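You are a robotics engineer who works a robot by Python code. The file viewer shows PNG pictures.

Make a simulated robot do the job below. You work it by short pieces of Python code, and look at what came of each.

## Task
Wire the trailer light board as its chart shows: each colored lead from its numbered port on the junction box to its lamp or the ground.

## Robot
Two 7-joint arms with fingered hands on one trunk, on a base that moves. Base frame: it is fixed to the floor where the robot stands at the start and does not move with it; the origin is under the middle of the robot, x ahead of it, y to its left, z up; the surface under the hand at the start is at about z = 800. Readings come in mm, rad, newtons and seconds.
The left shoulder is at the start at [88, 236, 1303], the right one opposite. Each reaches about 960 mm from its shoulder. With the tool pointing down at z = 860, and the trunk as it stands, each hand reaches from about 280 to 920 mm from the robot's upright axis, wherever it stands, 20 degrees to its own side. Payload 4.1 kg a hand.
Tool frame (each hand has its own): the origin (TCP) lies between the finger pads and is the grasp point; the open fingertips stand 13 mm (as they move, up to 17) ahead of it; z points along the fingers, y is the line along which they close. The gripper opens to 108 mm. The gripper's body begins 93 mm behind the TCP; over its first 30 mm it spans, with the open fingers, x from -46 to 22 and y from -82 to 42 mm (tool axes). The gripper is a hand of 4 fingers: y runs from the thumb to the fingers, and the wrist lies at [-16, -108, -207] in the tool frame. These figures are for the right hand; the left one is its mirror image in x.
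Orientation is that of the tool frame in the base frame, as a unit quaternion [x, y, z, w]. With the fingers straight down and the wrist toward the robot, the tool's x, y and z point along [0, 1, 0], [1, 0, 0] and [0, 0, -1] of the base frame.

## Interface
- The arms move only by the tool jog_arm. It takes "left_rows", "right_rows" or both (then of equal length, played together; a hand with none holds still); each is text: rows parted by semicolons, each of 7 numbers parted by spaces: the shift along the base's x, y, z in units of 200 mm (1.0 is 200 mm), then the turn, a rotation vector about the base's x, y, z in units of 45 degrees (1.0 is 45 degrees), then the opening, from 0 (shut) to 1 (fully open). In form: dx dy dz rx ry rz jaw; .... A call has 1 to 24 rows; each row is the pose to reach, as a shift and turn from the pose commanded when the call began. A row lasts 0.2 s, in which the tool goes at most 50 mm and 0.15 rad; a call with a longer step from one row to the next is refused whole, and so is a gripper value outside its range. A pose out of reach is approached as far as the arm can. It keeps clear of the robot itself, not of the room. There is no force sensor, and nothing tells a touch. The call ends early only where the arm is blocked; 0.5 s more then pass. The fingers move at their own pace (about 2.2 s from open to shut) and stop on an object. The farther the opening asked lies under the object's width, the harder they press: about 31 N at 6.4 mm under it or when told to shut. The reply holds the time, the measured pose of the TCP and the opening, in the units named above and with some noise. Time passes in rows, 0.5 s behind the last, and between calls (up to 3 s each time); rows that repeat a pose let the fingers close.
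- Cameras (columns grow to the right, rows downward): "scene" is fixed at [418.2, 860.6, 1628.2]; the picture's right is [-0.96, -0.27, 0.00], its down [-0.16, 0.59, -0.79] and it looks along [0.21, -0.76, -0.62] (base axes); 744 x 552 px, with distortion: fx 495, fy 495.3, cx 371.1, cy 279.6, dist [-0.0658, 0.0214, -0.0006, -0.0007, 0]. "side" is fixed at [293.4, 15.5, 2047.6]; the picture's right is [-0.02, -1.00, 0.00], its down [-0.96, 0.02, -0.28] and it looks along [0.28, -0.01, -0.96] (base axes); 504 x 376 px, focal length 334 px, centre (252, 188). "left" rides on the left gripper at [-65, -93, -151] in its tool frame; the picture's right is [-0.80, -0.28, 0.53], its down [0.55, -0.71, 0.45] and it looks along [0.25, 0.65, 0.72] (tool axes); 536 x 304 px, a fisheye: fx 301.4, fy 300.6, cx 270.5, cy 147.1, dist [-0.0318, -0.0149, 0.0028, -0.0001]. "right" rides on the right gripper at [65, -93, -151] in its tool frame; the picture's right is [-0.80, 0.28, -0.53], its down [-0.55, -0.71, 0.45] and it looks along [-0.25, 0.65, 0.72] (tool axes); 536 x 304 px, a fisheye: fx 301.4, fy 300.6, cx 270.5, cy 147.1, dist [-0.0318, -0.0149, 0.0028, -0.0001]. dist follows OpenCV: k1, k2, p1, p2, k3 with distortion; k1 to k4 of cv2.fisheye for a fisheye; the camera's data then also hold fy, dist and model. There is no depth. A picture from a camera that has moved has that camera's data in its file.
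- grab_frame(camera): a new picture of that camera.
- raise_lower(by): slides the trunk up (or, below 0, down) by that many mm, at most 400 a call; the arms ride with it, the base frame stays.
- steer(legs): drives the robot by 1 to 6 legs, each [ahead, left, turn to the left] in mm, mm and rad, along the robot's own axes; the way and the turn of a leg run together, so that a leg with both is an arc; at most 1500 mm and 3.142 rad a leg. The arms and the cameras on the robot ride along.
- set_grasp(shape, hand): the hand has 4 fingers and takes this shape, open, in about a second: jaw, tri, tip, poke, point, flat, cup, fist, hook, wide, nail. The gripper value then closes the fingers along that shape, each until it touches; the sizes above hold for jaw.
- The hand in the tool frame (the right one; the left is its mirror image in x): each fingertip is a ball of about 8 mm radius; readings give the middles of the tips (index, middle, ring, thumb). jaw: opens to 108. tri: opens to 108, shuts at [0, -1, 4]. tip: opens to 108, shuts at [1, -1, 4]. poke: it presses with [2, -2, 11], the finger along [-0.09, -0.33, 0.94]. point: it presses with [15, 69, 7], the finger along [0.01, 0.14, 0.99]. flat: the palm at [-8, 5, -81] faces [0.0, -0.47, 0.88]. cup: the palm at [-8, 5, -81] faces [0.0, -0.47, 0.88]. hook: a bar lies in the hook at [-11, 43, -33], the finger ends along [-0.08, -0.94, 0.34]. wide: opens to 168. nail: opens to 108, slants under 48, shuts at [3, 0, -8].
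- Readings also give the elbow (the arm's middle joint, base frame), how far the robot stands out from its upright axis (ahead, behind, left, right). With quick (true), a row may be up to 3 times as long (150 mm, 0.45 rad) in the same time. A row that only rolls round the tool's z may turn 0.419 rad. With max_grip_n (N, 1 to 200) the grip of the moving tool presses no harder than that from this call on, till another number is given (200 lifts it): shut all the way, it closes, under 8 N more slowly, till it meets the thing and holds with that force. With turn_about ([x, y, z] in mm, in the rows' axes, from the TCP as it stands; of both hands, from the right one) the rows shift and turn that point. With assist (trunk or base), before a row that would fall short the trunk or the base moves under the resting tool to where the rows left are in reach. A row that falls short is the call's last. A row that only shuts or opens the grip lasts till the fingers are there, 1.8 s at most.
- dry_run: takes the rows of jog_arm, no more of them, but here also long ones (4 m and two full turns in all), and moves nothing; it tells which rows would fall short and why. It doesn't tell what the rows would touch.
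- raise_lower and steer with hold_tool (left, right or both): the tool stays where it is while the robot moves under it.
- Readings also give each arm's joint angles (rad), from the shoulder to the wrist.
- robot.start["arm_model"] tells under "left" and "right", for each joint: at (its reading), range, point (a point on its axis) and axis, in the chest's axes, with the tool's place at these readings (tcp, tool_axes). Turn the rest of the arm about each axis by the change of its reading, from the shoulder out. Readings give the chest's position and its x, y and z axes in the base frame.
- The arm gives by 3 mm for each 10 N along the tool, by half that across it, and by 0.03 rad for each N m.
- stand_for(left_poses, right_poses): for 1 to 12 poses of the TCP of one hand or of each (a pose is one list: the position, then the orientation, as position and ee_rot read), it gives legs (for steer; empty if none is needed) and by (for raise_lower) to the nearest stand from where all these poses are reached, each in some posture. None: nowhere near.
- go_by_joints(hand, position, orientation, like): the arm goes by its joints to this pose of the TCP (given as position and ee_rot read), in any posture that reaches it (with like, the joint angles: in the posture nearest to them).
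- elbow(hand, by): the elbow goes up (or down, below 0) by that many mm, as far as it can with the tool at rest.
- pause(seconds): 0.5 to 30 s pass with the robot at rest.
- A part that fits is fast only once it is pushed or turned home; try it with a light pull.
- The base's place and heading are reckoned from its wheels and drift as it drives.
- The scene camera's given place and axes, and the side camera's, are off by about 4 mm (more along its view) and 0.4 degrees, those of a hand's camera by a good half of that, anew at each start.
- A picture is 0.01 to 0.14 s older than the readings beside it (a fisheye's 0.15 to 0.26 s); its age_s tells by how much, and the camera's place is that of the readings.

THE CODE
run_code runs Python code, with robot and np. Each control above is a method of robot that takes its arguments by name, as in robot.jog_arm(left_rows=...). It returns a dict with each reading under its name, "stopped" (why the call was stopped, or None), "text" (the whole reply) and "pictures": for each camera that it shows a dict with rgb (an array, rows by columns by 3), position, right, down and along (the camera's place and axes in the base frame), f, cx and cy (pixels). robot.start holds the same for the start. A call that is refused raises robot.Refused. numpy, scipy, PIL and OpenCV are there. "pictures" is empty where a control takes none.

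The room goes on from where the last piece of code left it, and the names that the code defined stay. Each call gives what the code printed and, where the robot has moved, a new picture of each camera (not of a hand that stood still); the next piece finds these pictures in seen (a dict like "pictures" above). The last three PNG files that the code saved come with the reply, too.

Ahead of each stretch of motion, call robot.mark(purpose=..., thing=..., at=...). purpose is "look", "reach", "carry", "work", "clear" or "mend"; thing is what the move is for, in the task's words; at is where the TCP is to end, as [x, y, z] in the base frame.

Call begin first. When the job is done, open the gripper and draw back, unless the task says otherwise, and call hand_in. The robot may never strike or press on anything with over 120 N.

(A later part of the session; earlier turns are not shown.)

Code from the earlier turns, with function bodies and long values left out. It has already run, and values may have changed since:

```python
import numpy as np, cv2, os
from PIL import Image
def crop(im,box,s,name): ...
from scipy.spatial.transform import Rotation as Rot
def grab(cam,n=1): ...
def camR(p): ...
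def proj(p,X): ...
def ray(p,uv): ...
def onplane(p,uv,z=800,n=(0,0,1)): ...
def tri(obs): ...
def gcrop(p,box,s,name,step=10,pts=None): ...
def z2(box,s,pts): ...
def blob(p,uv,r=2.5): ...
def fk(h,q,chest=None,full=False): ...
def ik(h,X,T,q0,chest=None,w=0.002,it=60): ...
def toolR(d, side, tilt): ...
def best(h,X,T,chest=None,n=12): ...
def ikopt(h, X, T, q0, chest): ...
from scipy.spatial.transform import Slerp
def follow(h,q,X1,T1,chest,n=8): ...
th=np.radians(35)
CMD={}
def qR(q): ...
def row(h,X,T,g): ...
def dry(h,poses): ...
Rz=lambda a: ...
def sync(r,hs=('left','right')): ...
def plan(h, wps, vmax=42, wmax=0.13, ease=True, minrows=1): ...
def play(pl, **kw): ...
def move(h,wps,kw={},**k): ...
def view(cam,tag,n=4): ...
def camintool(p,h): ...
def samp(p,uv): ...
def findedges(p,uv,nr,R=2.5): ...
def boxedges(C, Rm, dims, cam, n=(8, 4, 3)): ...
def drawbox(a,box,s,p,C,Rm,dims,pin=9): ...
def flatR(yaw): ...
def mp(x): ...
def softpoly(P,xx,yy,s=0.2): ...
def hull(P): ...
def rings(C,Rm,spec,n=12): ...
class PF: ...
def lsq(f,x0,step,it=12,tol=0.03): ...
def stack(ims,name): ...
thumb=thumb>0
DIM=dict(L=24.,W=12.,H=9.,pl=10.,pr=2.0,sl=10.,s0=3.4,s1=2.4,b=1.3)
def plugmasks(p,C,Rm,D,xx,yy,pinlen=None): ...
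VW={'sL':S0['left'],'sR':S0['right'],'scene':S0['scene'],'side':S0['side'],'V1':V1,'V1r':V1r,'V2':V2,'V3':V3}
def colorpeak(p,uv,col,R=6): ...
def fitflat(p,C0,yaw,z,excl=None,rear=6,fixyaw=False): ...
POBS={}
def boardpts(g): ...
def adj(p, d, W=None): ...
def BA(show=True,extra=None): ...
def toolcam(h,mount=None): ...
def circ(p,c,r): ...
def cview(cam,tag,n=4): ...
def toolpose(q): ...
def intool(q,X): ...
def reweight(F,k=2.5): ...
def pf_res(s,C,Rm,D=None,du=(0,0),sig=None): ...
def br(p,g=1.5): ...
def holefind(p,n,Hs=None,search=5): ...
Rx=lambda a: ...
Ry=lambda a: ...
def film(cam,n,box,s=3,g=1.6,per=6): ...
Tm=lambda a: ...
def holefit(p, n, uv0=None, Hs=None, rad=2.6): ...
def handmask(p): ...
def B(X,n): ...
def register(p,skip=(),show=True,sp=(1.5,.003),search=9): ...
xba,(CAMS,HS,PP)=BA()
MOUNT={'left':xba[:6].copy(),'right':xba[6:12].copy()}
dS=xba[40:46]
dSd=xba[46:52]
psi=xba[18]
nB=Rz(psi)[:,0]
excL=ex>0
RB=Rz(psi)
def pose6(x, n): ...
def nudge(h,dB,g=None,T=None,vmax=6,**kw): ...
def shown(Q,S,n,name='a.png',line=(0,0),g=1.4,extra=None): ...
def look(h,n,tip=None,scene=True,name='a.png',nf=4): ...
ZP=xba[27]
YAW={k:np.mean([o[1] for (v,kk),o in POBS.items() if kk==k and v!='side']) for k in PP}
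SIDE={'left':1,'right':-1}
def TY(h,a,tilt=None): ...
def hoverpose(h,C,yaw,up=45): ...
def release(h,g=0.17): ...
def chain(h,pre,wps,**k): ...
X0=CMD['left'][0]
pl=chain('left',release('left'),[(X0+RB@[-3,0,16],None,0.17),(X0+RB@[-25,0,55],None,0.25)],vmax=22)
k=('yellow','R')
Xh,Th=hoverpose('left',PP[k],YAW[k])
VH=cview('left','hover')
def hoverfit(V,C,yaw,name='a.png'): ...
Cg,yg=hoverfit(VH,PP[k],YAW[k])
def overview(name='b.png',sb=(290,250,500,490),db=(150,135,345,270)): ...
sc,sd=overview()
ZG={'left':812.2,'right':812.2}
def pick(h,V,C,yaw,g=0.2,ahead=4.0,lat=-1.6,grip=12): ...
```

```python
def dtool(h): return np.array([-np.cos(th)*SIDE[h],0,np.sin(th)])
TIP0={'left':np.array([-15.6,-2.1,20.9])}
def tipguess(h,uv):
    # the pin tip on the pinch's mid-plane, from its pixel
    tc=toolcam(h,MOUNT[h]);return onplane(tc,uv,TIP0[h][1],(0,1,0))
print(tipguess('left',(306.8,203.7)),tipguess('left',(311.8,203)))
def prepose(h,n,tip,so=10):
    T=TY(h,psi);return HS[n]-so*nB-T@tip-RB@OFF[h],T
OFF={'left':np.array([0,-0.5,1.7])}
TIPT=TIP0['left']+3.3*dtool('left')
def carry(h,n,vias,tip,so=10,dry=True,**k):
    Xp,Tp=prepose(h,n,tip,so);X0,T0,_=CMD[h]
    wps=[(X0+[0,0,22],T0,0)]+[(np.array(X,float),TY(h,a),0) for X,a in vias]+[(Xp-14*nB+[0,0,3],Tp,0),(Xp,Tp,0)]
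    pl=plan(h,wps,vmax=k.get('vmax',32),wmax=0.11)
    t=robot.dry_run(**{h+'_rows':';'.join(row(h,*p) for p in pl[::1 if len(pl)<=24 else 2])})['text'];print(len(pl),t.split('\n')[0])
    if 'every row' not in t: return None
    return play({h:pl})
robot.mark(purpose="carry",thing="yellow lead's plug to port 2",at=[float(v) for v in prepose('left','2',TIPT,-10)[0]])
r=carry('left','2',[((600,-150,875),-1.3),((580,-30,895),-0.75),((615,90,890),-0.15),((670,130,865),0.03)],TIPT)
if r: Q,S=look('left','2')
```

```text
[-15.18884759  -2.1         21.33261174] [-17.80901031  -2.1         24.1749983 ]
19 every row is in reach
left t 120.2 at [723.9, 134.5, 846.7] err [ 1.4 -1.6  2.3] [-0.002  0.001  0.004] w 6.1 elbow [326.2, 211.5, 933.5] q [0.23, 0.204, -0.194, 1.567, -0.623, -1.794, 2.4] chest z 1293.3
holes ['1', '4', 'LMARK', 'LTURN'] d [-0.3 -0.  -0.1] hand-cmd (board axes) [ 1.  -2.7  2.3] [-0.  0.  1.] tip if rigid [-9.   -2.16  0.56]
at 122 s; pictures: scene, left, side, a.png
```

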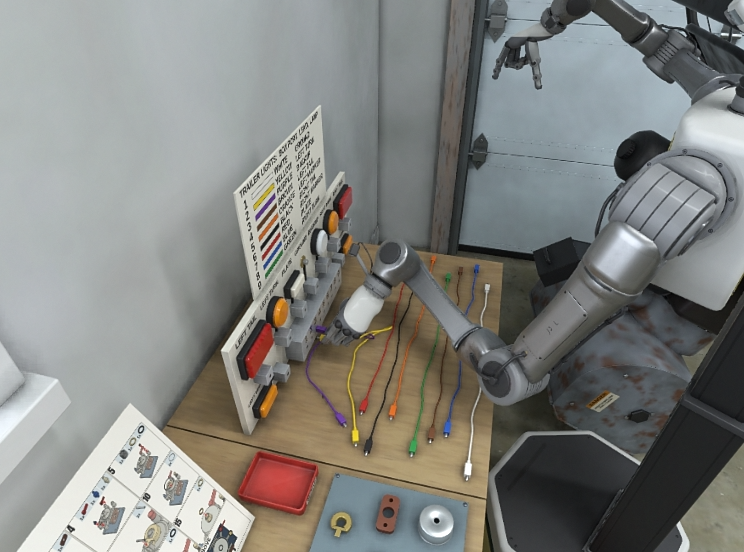

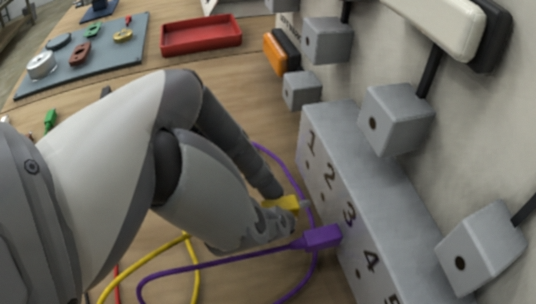

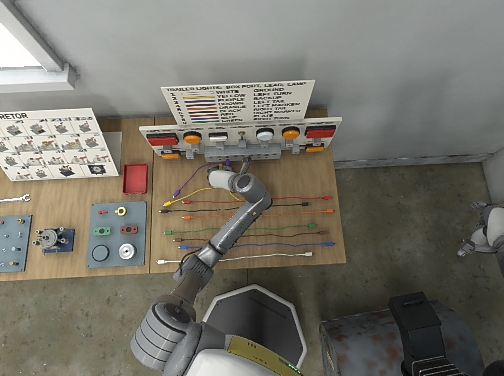

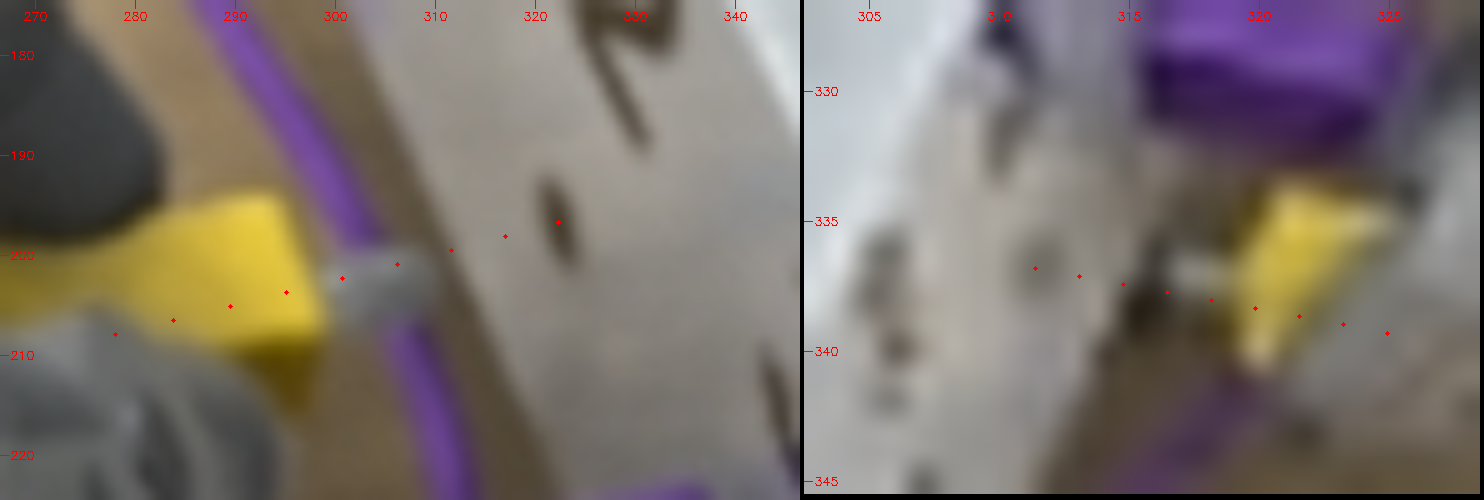

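```python
def mirror(m): return np.roll(m[:,::-1],5,axis=1)
thumbR=mirror(thumb);EXC={'left':excL,'right':mirror(excL)}
def pinfit(Q,tip,S=None,n=None,pinlen=None):
    # in-hand plug: slide along its axis and across the view; depth from the pinch prior
    h=Q['cam'];x,T=toolpose(Q);d=T@dtool(h);y=T[:,1]*SIDE[h];Rm=np.c_[d,y,np.cross(d,y)]
    P0=x+T@tip;los=P0-Q['position'];los/=np.linalg.norm(los);c=np.cross(los,d);c/=np.linalg.norm(c)
    def pose(a):
        R2=Rot.from_rotvec(los*a[2]).as_matrix()@Rm;return P0+d*a[0]+c*a[1]-R2[:,0]*(12+DIM['pl']),R2
    a=np.zeros(3)
    for rep in range(2):
        F=PF(Q,*pose(a),excl=EXC[h],margin=2.5,pinlen=pinlen)
        f=lambda a:np.r_[F.res(*pose(a)),a[2]/.004]
        a,e=lsq(f,a,[.1,.1,.007]);reweight(F);a,e=lsq(f,a,[.1,.1,.007])
    C,R2=pose(a);P=C+R2[:,0]*(12+DIM['pl'])
    return T.T@(P-x),a,e,(C,R2)
def look(h,n,tip,scene=True,name='a.png',nf=4,fit=True,skip=()):
    V=cview(h,'at'+n,nf);S=adj(view('scene','at'+n,4),dS) if scene else None
    x,T=toolpose(V);dep=B(x+T@tip,n)[0]
    Q=register(V,skip=list(USED)+list(skip)+([n] if dep>-3.5 else []),show=False);x,T=toolpose(Q)
    print('holes',list(Q['obs']),'d',Q['d'][:3].round(1),'hand-cmd',(RB.T@(x-CMD[h][0])).round(1),(Rot.from_matrix(T@CMD[h][1].T).as_rotvec()*1e3).round(0),'rigid tip',B(x+T@tip,n))
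    dep=B(x+T@tip,n)[0]
    if fit:
        tip2,a,e,(C,R2)=pinfit(Q,tip,pinlen=None if dep<0 else max(DIM['pl']-dep,0.5));print('fit slide',a.round(2),'rms',round(e,2),'tip',B(x+T@tip2,n))
    else:
        tip2=tip;d=T@dtool(h);y=T[:,1]*SIDE[h];R2=np.c_[d,y,np.cross(d,y)];C=x+T@tip-d*(12+DIM['pl'])
    ex=[C+R2@np.array(q) for q in [(12,t,4.5) for t in(-6,-3,0,3,6)]+[(t,s,4.5) for t in (-12,-8,4,8) for s in(-6,6)]+[(12+t,0,0) for t in (0,3,6,9.6)]]
    shown(Q,S,n,name,extra=ex);return Q,tip2,B(x+T@tip2,n)
USED=['3']
tip2,a,e,_=pinfit(Q,TIPT);x,T=toolpose(Q);print(a,e,B(x+T@tip2,'2'));TIPT=tip2
r=nudge('left',[6.5,2.2,-0.5],vmax=4)
Q,TIPT,eb=look('left','2',TIPT)
```

```text
[-0.97979302 -0.87817001  0.07660906] 3.5685790152398944 [-9.98 -1.39  0.99]
left t 125.3 at [730.3, 136.7, 845.3] err [ 1.3 -1.8  1.4] [-0.001  0.001  0.002] w 7.0 elbow [331.6, 213.6, 935.8] q [0.239, 0.209, -0.187, 1.55, -0.614, -1.78, 2.4] chest z 1293.3
holes ['1', '4', 'LMARK', 'LTURN'] d [-0.5  1.3  0.5] hand-cmd [ 1.  -2.5  1.8] [-1.  2. -0.] rigid tip [-3.47  0.97 -0.02]
fit slide [-0.17 -0.11  0.06] rms 3.63 tip [-3.64  1.07  0.04]
at 127 s; pictures: scene, left, side, a.png
```

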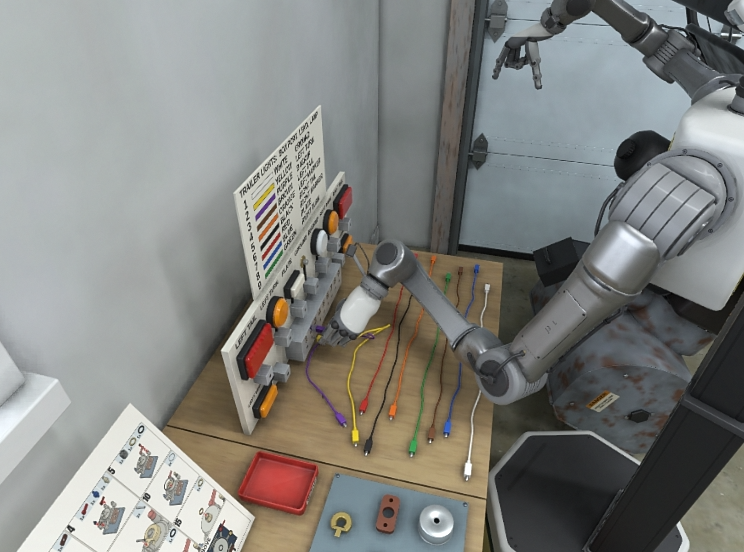

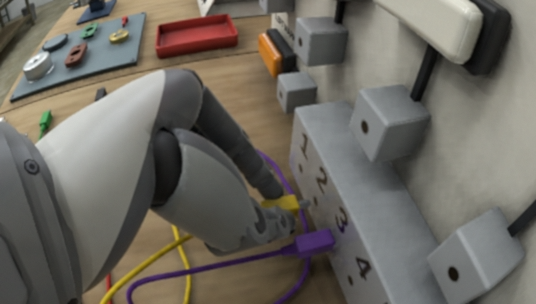

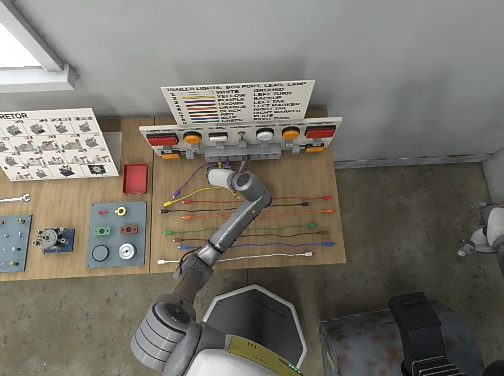

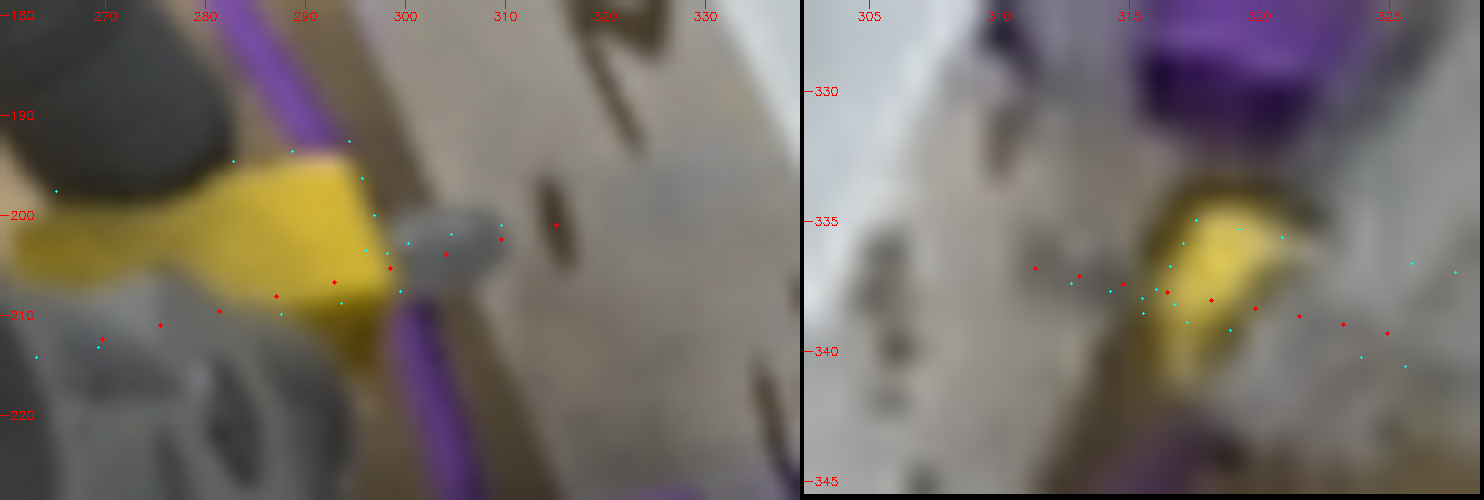

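```python
TIPT=TIP0['left']+2.4*dtool('left')
robot.mark(purpose="work",thing="yellow lead's plug into port 2",at=[float(v) for v in CMD['left'][0]+16*nB])
r=nudge('left',[16.5,0,0],vmax=3)
Q,_,eb=look('left','2',TIPT,fit=False)
```

```text
left t 129.7 at [740.9, 137.4, 847.3] err [-4.6 -1.5  3.4] [0.001 0.003 0.001] w 6.0 elbow [338.5, 210.4, 939.2] q [0.264, 0.218, -0.175, 1.513, -0.602, -1.765, 2.396] chest z 1292.6
holes ['4', 'LMARK', 'LTURN'] d [-0.4  0.6  0. ] hand-cmd [-4.2 -1.   2.6] [2. 3. 1.] rigid tip [7.92 1.74 0.34]
at 132 s; pictures: scene, left, side, a.png
```

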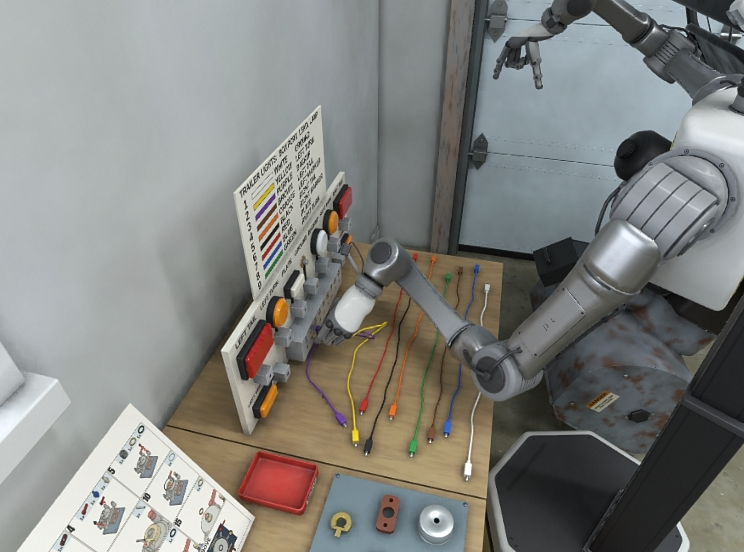

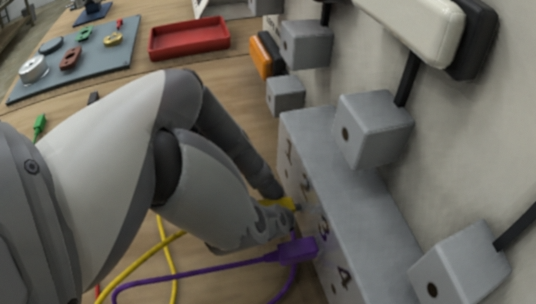

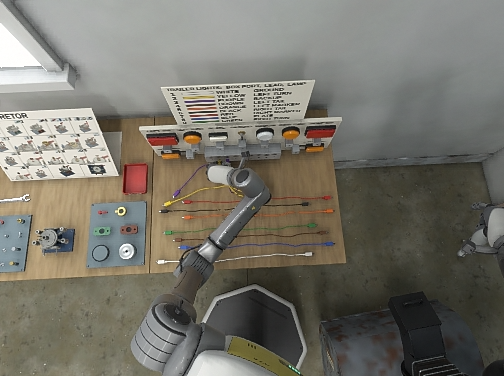

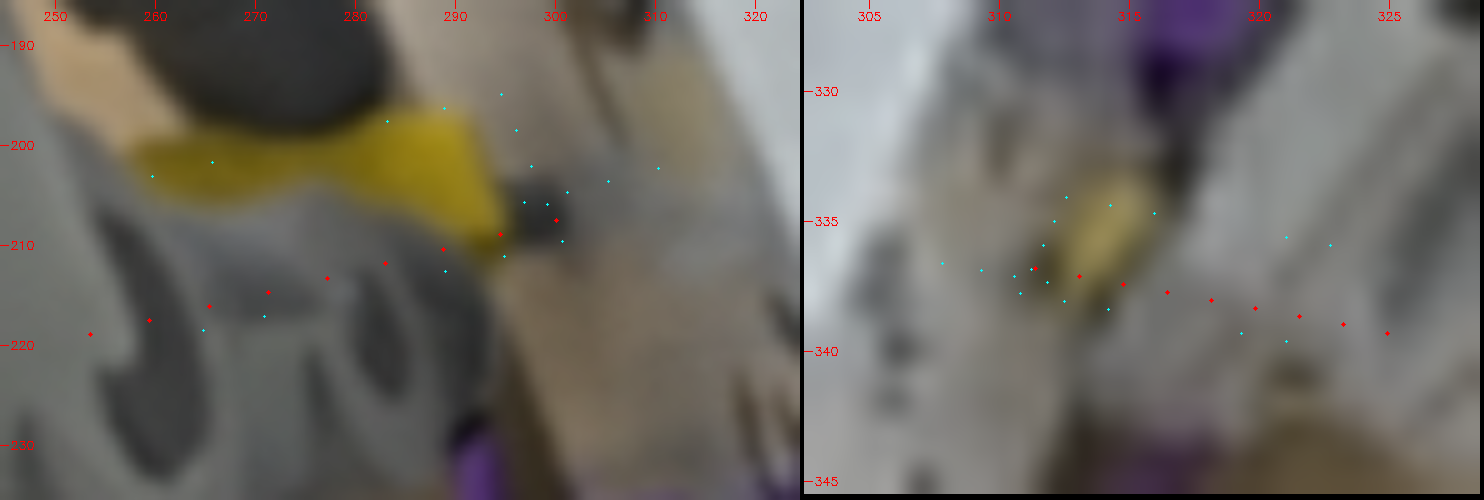

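```python
bx=(235,180,330,275);a=gcrop(br(Q,1.8),bx,10,None)
drawbox(a,bx,10,Q,HS['3']-12*nB,RB,(24,12,9),0);Image.fromarray(a).save('a.png')
x,T=toolpose(Q);print([B(x+T@np.array(f),'2') for f in r['left_fingertips']],r['left_fingertips'])
```

```text
[array([-15.8 ,  14.51,   4.55]), array([-61.88,   0.97,  56.27]), array([-82.16,  -0.63,  52.16]), array([-17.19,  -8.6 ,   7.06])] [[-0.5, 10.7, 5.3], [7.8, -2.7, -63.5], [26.8, -4.3, -71.7], [-0.8, -12.4, 2.4]]
at 132 s; pictures: a.png
```

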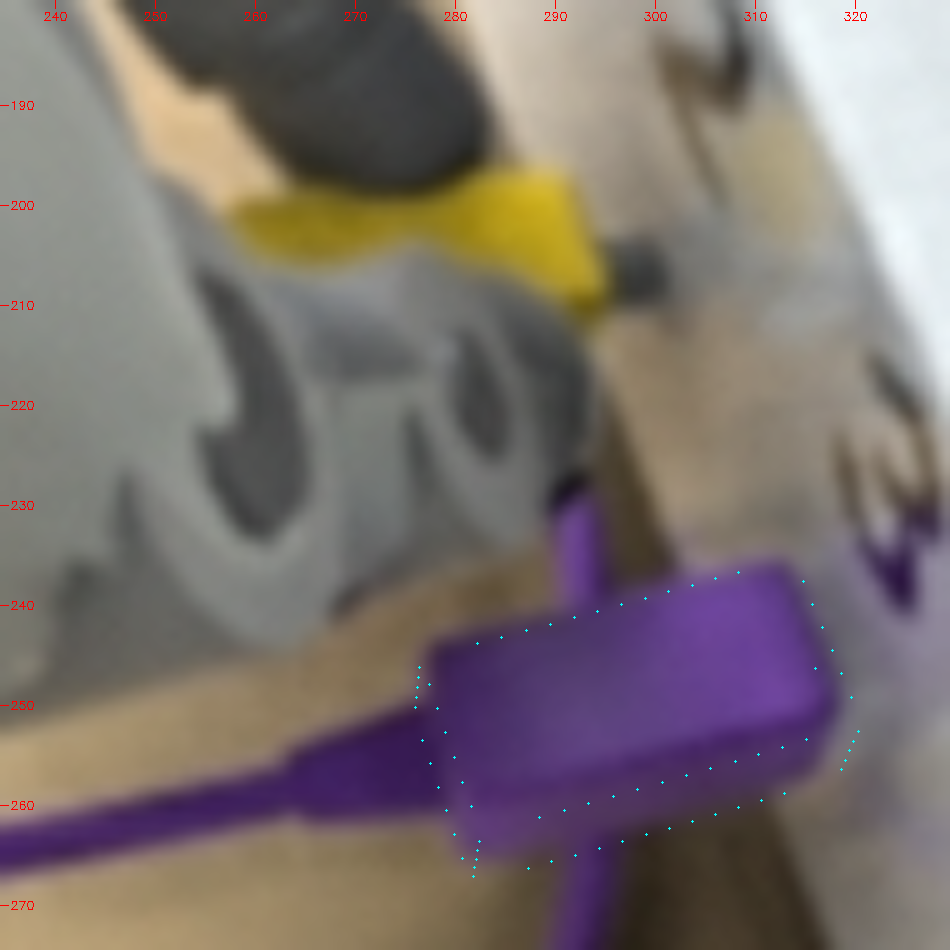

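```python
r=nudge('left',[0,-3.0,-1.3],vmax=1.5)
Q,_,eb=look('left','2',TIPT,fit=False)
```

```text
left t 135.0 at [741.9, 136.3, 846.0] err [-3.7  0.4  3.4] [0.    0.003 0.003] w 7.5 elbow [339.2, 210.6, 939.2] q [0.267, 0.215, -0.175, 1.506, -0.606, -1.765, 2.402] chest z 1293.0
holes ['4', 'LMARK', 'LTURN'] d [-0.4  0.8  0.3] hand-cmd [-3.6  0.2  3.1] [3. 2. 3.] rigid tip [ 8.53 -0.04 -0.49]
at 137 s; pictures: scene, side, a.png
```

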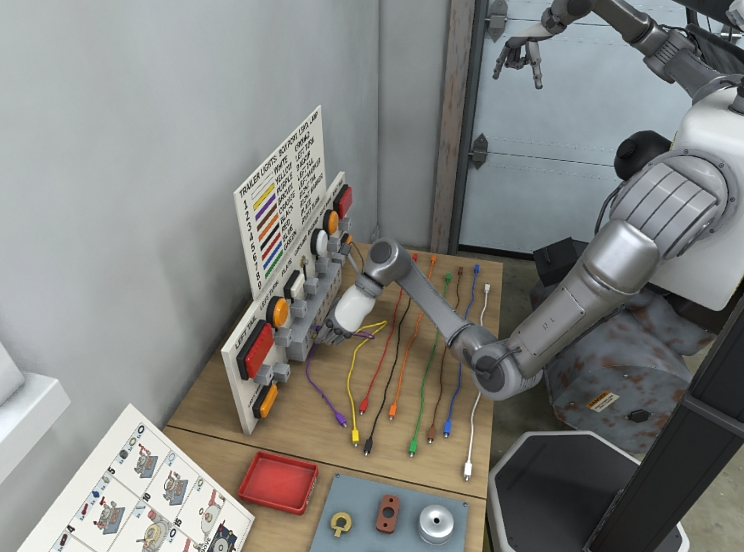

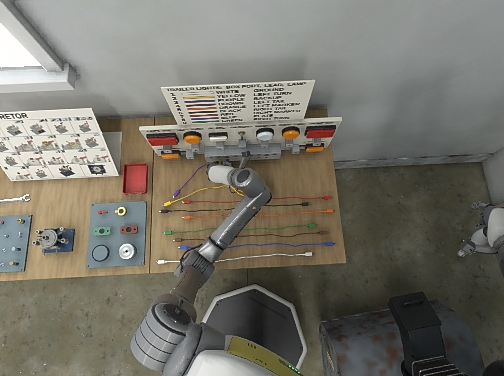

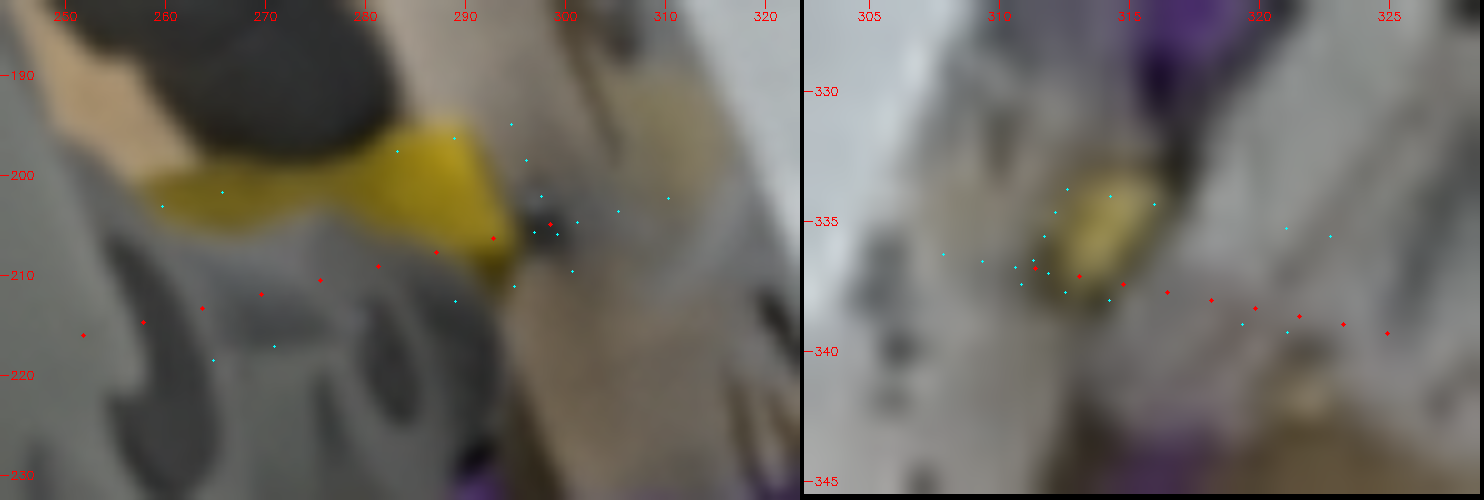

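```python
S=adj(view('scene','stuck',8),dS)
def posein(a,n):
    Rm=RB@Rz(a[1])@Ry(a[2])@Rx(a[3]);return HS[n]+RB@np.array([0,a[4],a[5]])-Rm[:,0]*(12+a[0]),Rm
ex=np.zeros((304,536),np.uint8)
cv2.fillPoly(ex,[np.array([(255,150),(275,165),(285,186),(284,194),(280,198),(272,200),(264,197),(257,190)]),np.array([(230,170),(252,192),(259,203),(264,205),(270,204),(276,201),(282,204),(289,207),(294,213),(297,218),(297,240),(230,260)])],1);exA=ex>0
exs=np.ones((552,744),np.uint8);cv2.fillPoly(exs,[np.array([(308,331),(316,331),(316,334),(314,338),(313,341),(308,341)])],0);exs=exs>0
a0=np.array([3,0,0.05,0,0,0.]);Fa=PF(Q,*posein(a0,'2'),excl=exA,margin=3,pinlen=3.2,rear=0);Fb=PF(S,*posein(a0,'2'),excl=exs,margin=3,pinlen=3.2)
for pr in (0,0.25):
    a0[2]=pr
    a,e=lsq(lambda a:np.r_[Fa.res(*posein(a,'2')),Fb.res(*posein(a,'2')),a[4:]*30],a0,[.1,.01,.01,.02,.1,.1],it=25);print(a.round(3),e)
bx=(250,185,310,220);i1=gcrop(br(Q,2),bx,16,None);drawbox(i1,bx,16,Q,*posein(a,'2'),(24,12,9),a[0])
bx=(305,320,330,345);i2=gcrop(br(S,1.8),bx,22,None,5);drawbox(i2,bx,22,S,*posein(a,'2'),(24,12,9),a[0]);drawbox(i2,bx,22,S,HS['3']-12*nB,RB,(24,12,9),0)
stack([i1,i2],'a.png')
```

```text
[ 5.634 -0.029  0.285 -0.138  0.232  0.589] 3.9575494821256747
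[ 5.915 -0.04   0.319 -0.117  0.225  0.458] 3.926851712550946
at 141 s; pictures: a.png
```

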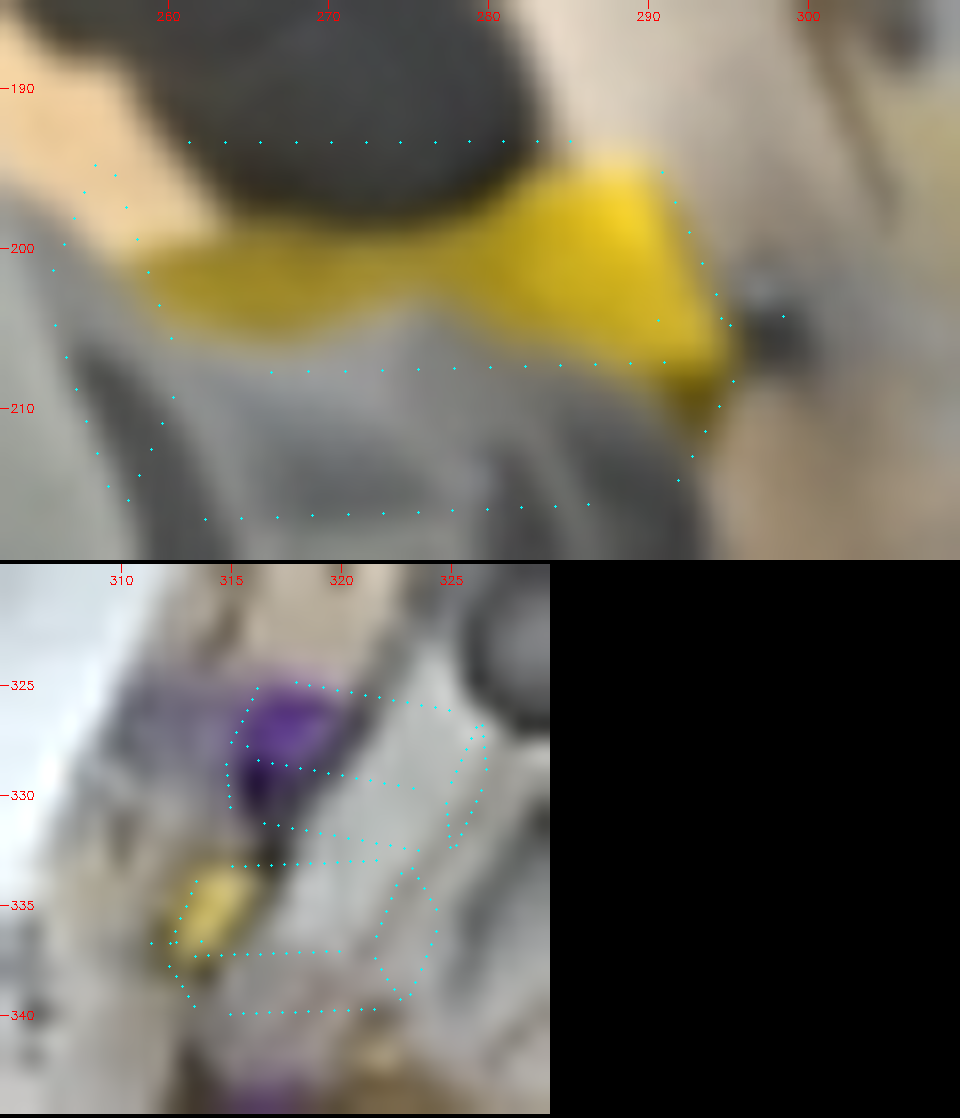

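```python
r=nudge('left',[1.8,0,-2.0],vmax=1.5)
Q,_,eb=look('left','2',TIPT,fit=False)
```

```text
left t 144.0 at [745.4, 137.0, 844.6] err [-2.  1.  4.] [0.    0.002 0.003] w 6.4 elbow [343.1, 209.7, 939.0] q [0.271, 0.216, -0.173, 1.494, -0.604, -1.754, 2.405] chest z 1293.0
holes ['4', 'LMARK', 'LTURN'] d [-0.1  1.3  0.4] hand-cmd [-2.7  0.   3. ] [1. 2. 2.] rigid tip [11.22 -0.19 -2.51]
at 146 s; pictures: scene, side, a.png
```

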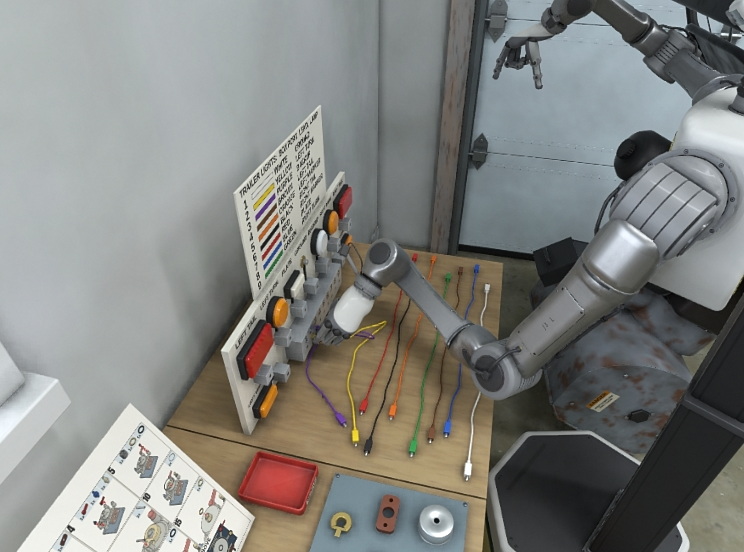

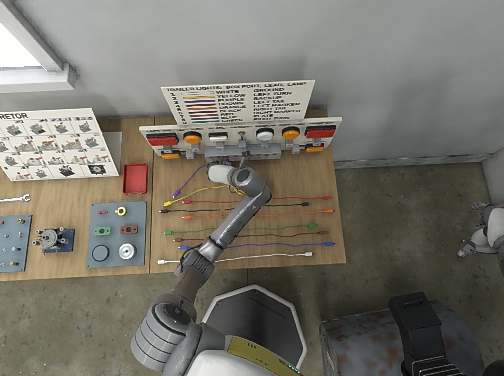

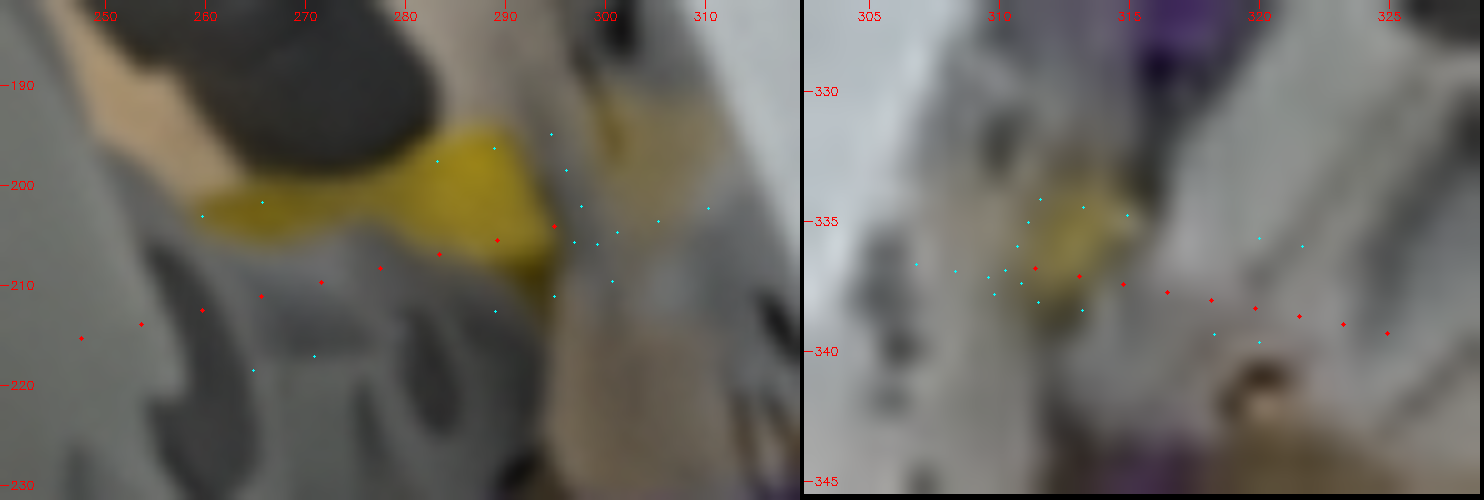

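```python
r=nudge('left',[2.2,0,-0.4],vmax=2.5)
Q,_,eb=look('left','2',TIPT,fit=False)
```

```text
left t 148.8 at [746.0, 137.3, 843.3] err [-3.6  1.3  3.1] [0.003 0.002 0.002] w 6.8 elbow [341.1, 208.9, 939.6] q [0.274, 0.216, -0.173, 1.485, -0.602, -1.751, 2.407] chest z 1293.7
holes ['4', 'LMARK', 'LTURN'] d [-0.6 -0.   1.1] hand-cmd [-3.1  0.3  2.4] [5. 1. 3.] rigid tip [12.96  0.07 -3.51]
at 151 s; pictures: scene, side, a.png
```

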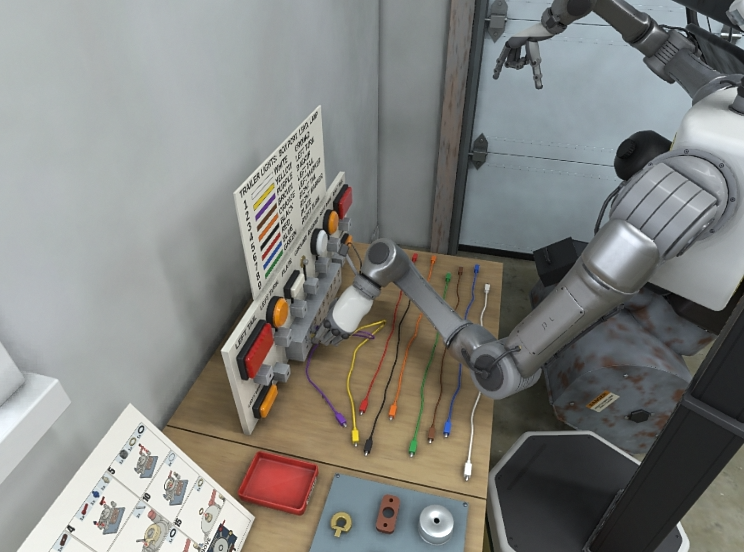

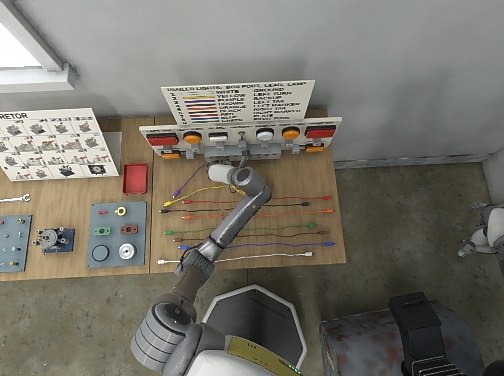

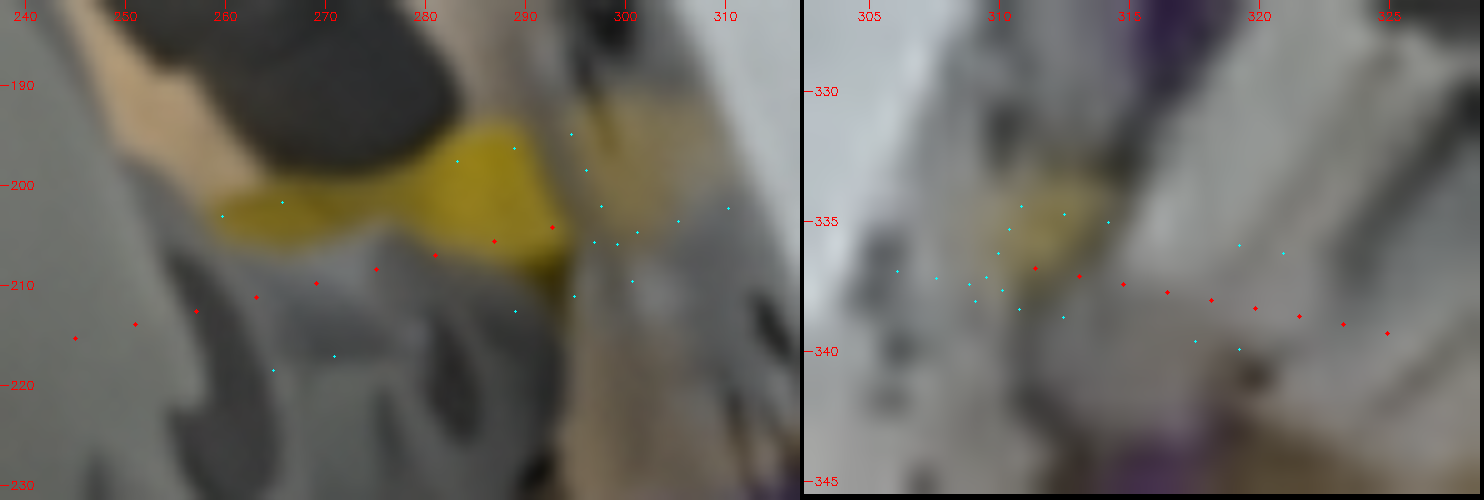

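```python
def letgo(h,n,back=4.5,g=0.15,side=0):
    X,T,_=CMD[h];X1=X+RB@[-back,0,0.8]
    X2=X1+RB@[1,side,0.5]
    pre=[(X1,T,0),(X1,T,0),(X2,T,g),(X2,T,g)]
    pl=chain(h,pre,[(X2+RB@[-3,0,16],None,g),(X2+RB@[-28,-14*SIDE[h],45],None,0.25)],vmax=20)
    r=play({h:pl});USED.append(n)
    V=cview(h,'after'+n,3);Q=register(V,skip=USED,show=False)
    c=proj(Q,HS[n]-12*nB)[0].round().astype(int);bx=(c[0]-50,c[1]-35,c[0]+50,c[1]+35);a=gcrop(br(Q,1.4),bx,8,None)
    for m in USED: drawbox(a,(max(bx[0],0),max(bx[1],0)),8,Q,HS[m]-12*nB,RB,(24,12,9),0)
    Image.fromarray(a).save('c.png');print(list(Q['obs']));return Q
robot.mark(purpose="clear",thing="yellow lead's plug in port 2",at=[715,122,888])
Qa=letgo('left','2',side=0.7)
sc,sd=overview()
```

```text
left t 153.7 at [718.5, 121.1, 890.3] err [ 0.1 -0.7  3.8] [-0.001  0.002  0.   ] w 27.0 elbow [335.2, 202.0, 940.9] q [0.267, 0.195, -0.194, 1.648, -0.644, -1.89, 2.328] chest z 1294.0
['1', '4', 'LTAIL', 'LMARK', 'LTURN', 'PLATE']
at 156 s; pictures: scene, left, side, c.png, b.png
```

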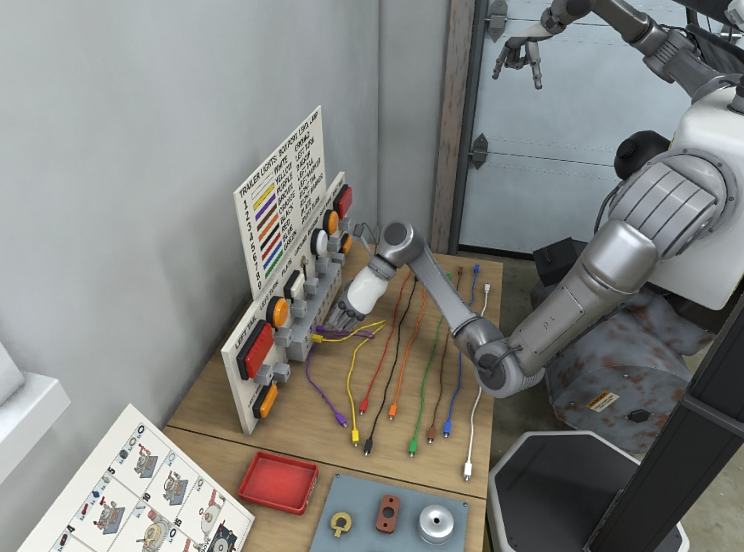

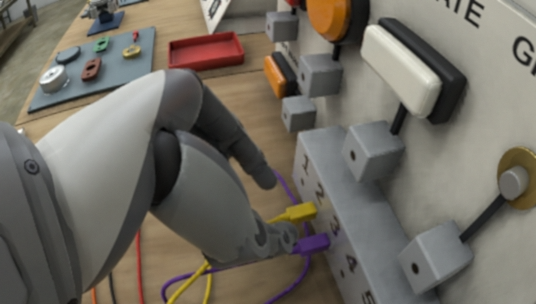

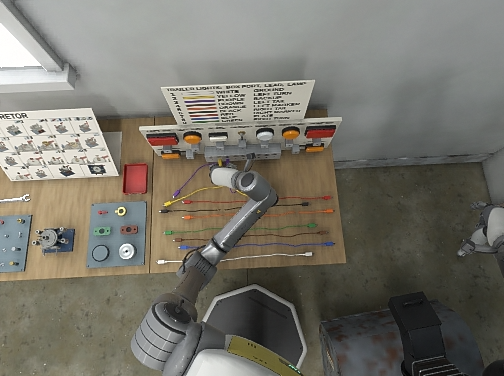

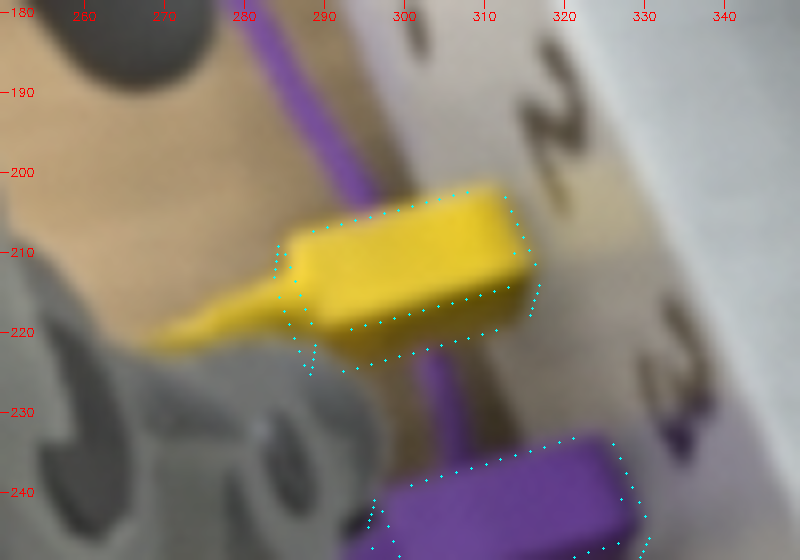

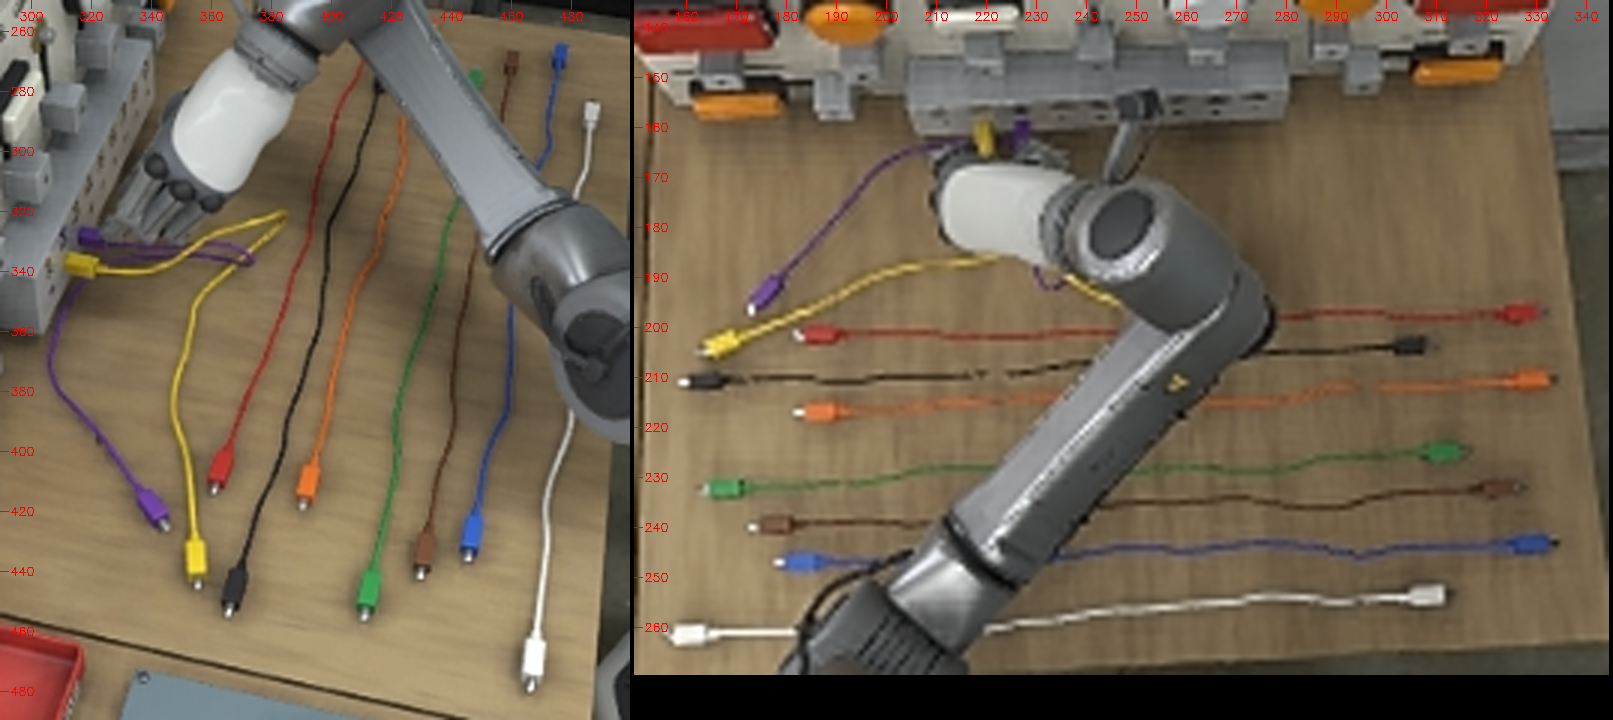

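```python
def gohover(h,k,C=None,yaw=None,via=None,g=0.23):
    C=PP[k] if C is None else C;yaw=YAW[k] if yaw is None else yaw
    Xh,Th=hoverpose(h,C,yaw);X0,T0,_=CMD[h]
    robot.mark(purpose="reach",thing=k[0]+" lead's plug",at=[float(v) for v in C+[0,0,7]])
    if via is None:
        M=(X0+Xh)/2;M[2]=max(X0[2],Xh[2])+25;via=[(M,Slerp([0,1],Rot.from_matrix([T0,Th]))(0.55).as_matrix(),g)]
    pl=plan(h,via+[(Xh,Th,g)])
    t=robot.dry_run(**{h+'_rows':';'.join(row(h,*p) for p in pl[::1 if len(pl)<=24 else 2])})['text']
    if 'every row' not in t: print(t);return None
    play({h:pl});V=cview(h,'hover');C,yaw=hoverfit(V,C,yaw);return V,C,yaw
k=('red','R');VH,Cg,yg=gohover('left',k);print(PP[k],YAW[k])
```

```text
left t 160.3 at [580.4, -254.6, 853.5] err [-3.8 -1.7  2. ] [ 0.003 -0.001  0.002] w 27.0 elbow [349.3, 186.1, 944.6] q [0.346, 0.225, -0.78, 1.696, -0.225, -1.162, 1.73] chest z 1293.6
plug [ 607.7 -275.2  806.2] yaw -1.571 rms 2.02 hand-cmd [-2.3 -2.9  1.4]
[ 606.97015674 -274.26476938  806.19419222] -1.5440033051536386
at 161 s; pictures: scene, left, side, a.png
```

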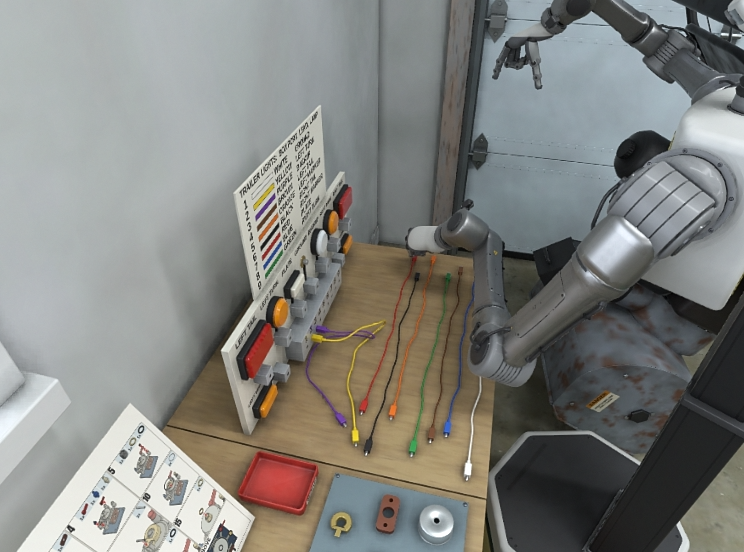

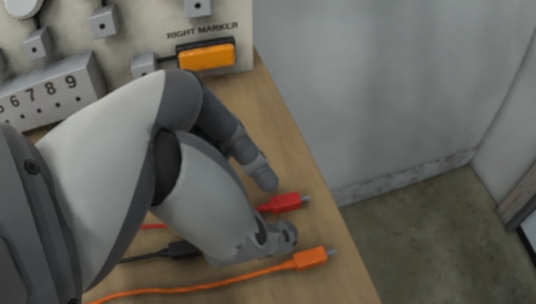

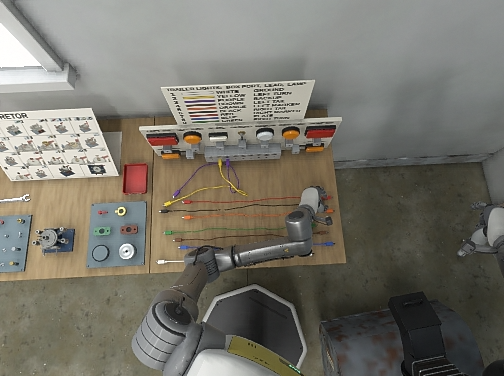

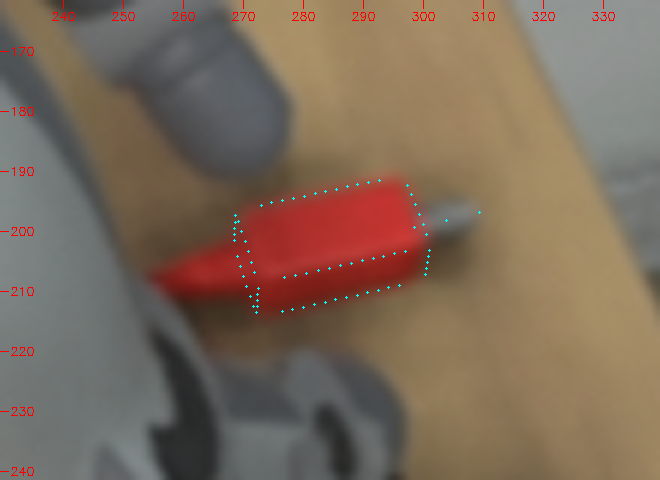

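```python
def pick(h,V,C,yaw,g=0.2,ahead=4.0,lat=-1.6,grip=12,dz=0):
    xx,_=toolpose(V);off=(xx-CMD[h][0])*0.5;off[2]=0
    T=TY(h,yaw+0.02*SIDE[h]);d=Rz(yaw)[:,0]
    G=np.r_[(C-ahead*d-lat*T[:,1]-off)[:2],ZG[h]+dz]
    pl=plan(h,[(G+[0,0,19]-2*d,T,g),(G+[0,0,6],T,g),(G,T,g)],vmax=11)
    pl+=[(G,T,g),(G,T,0.0),(G,T,0.0)]
    r=play({h:pl},max_grip_n=grip)
    V=cview(h,'grasp',3);print(r[h+'_fingertips'])
    bx=(235,165,325,245) if h=='left' else (215,165,305,245)
    gcrop(br(V,1.4),bx,7,'a.png');return V
VG=pick('left',VH,Cg,-1.555)
```

```text
left t 166.7 at [609.2, -270.2, 812.5] err [-1.2 -0.5  0.3] [-0.003 -0.002  0.   ] w 8.6 elbow [357.6, 167.4, 949.0] q [0.384, 0.195, -0.764, 1.496, -0.239, -1.009, 1.77] chest z 1293.7
[[-0.8, 10.7, 4.4], [9.8, -3.6, -57.6], [27.7, -5.9, -67.7], [0.1, -12.7, 3.0]]
at 168 s; pictures: scene, left, side, a.png
```

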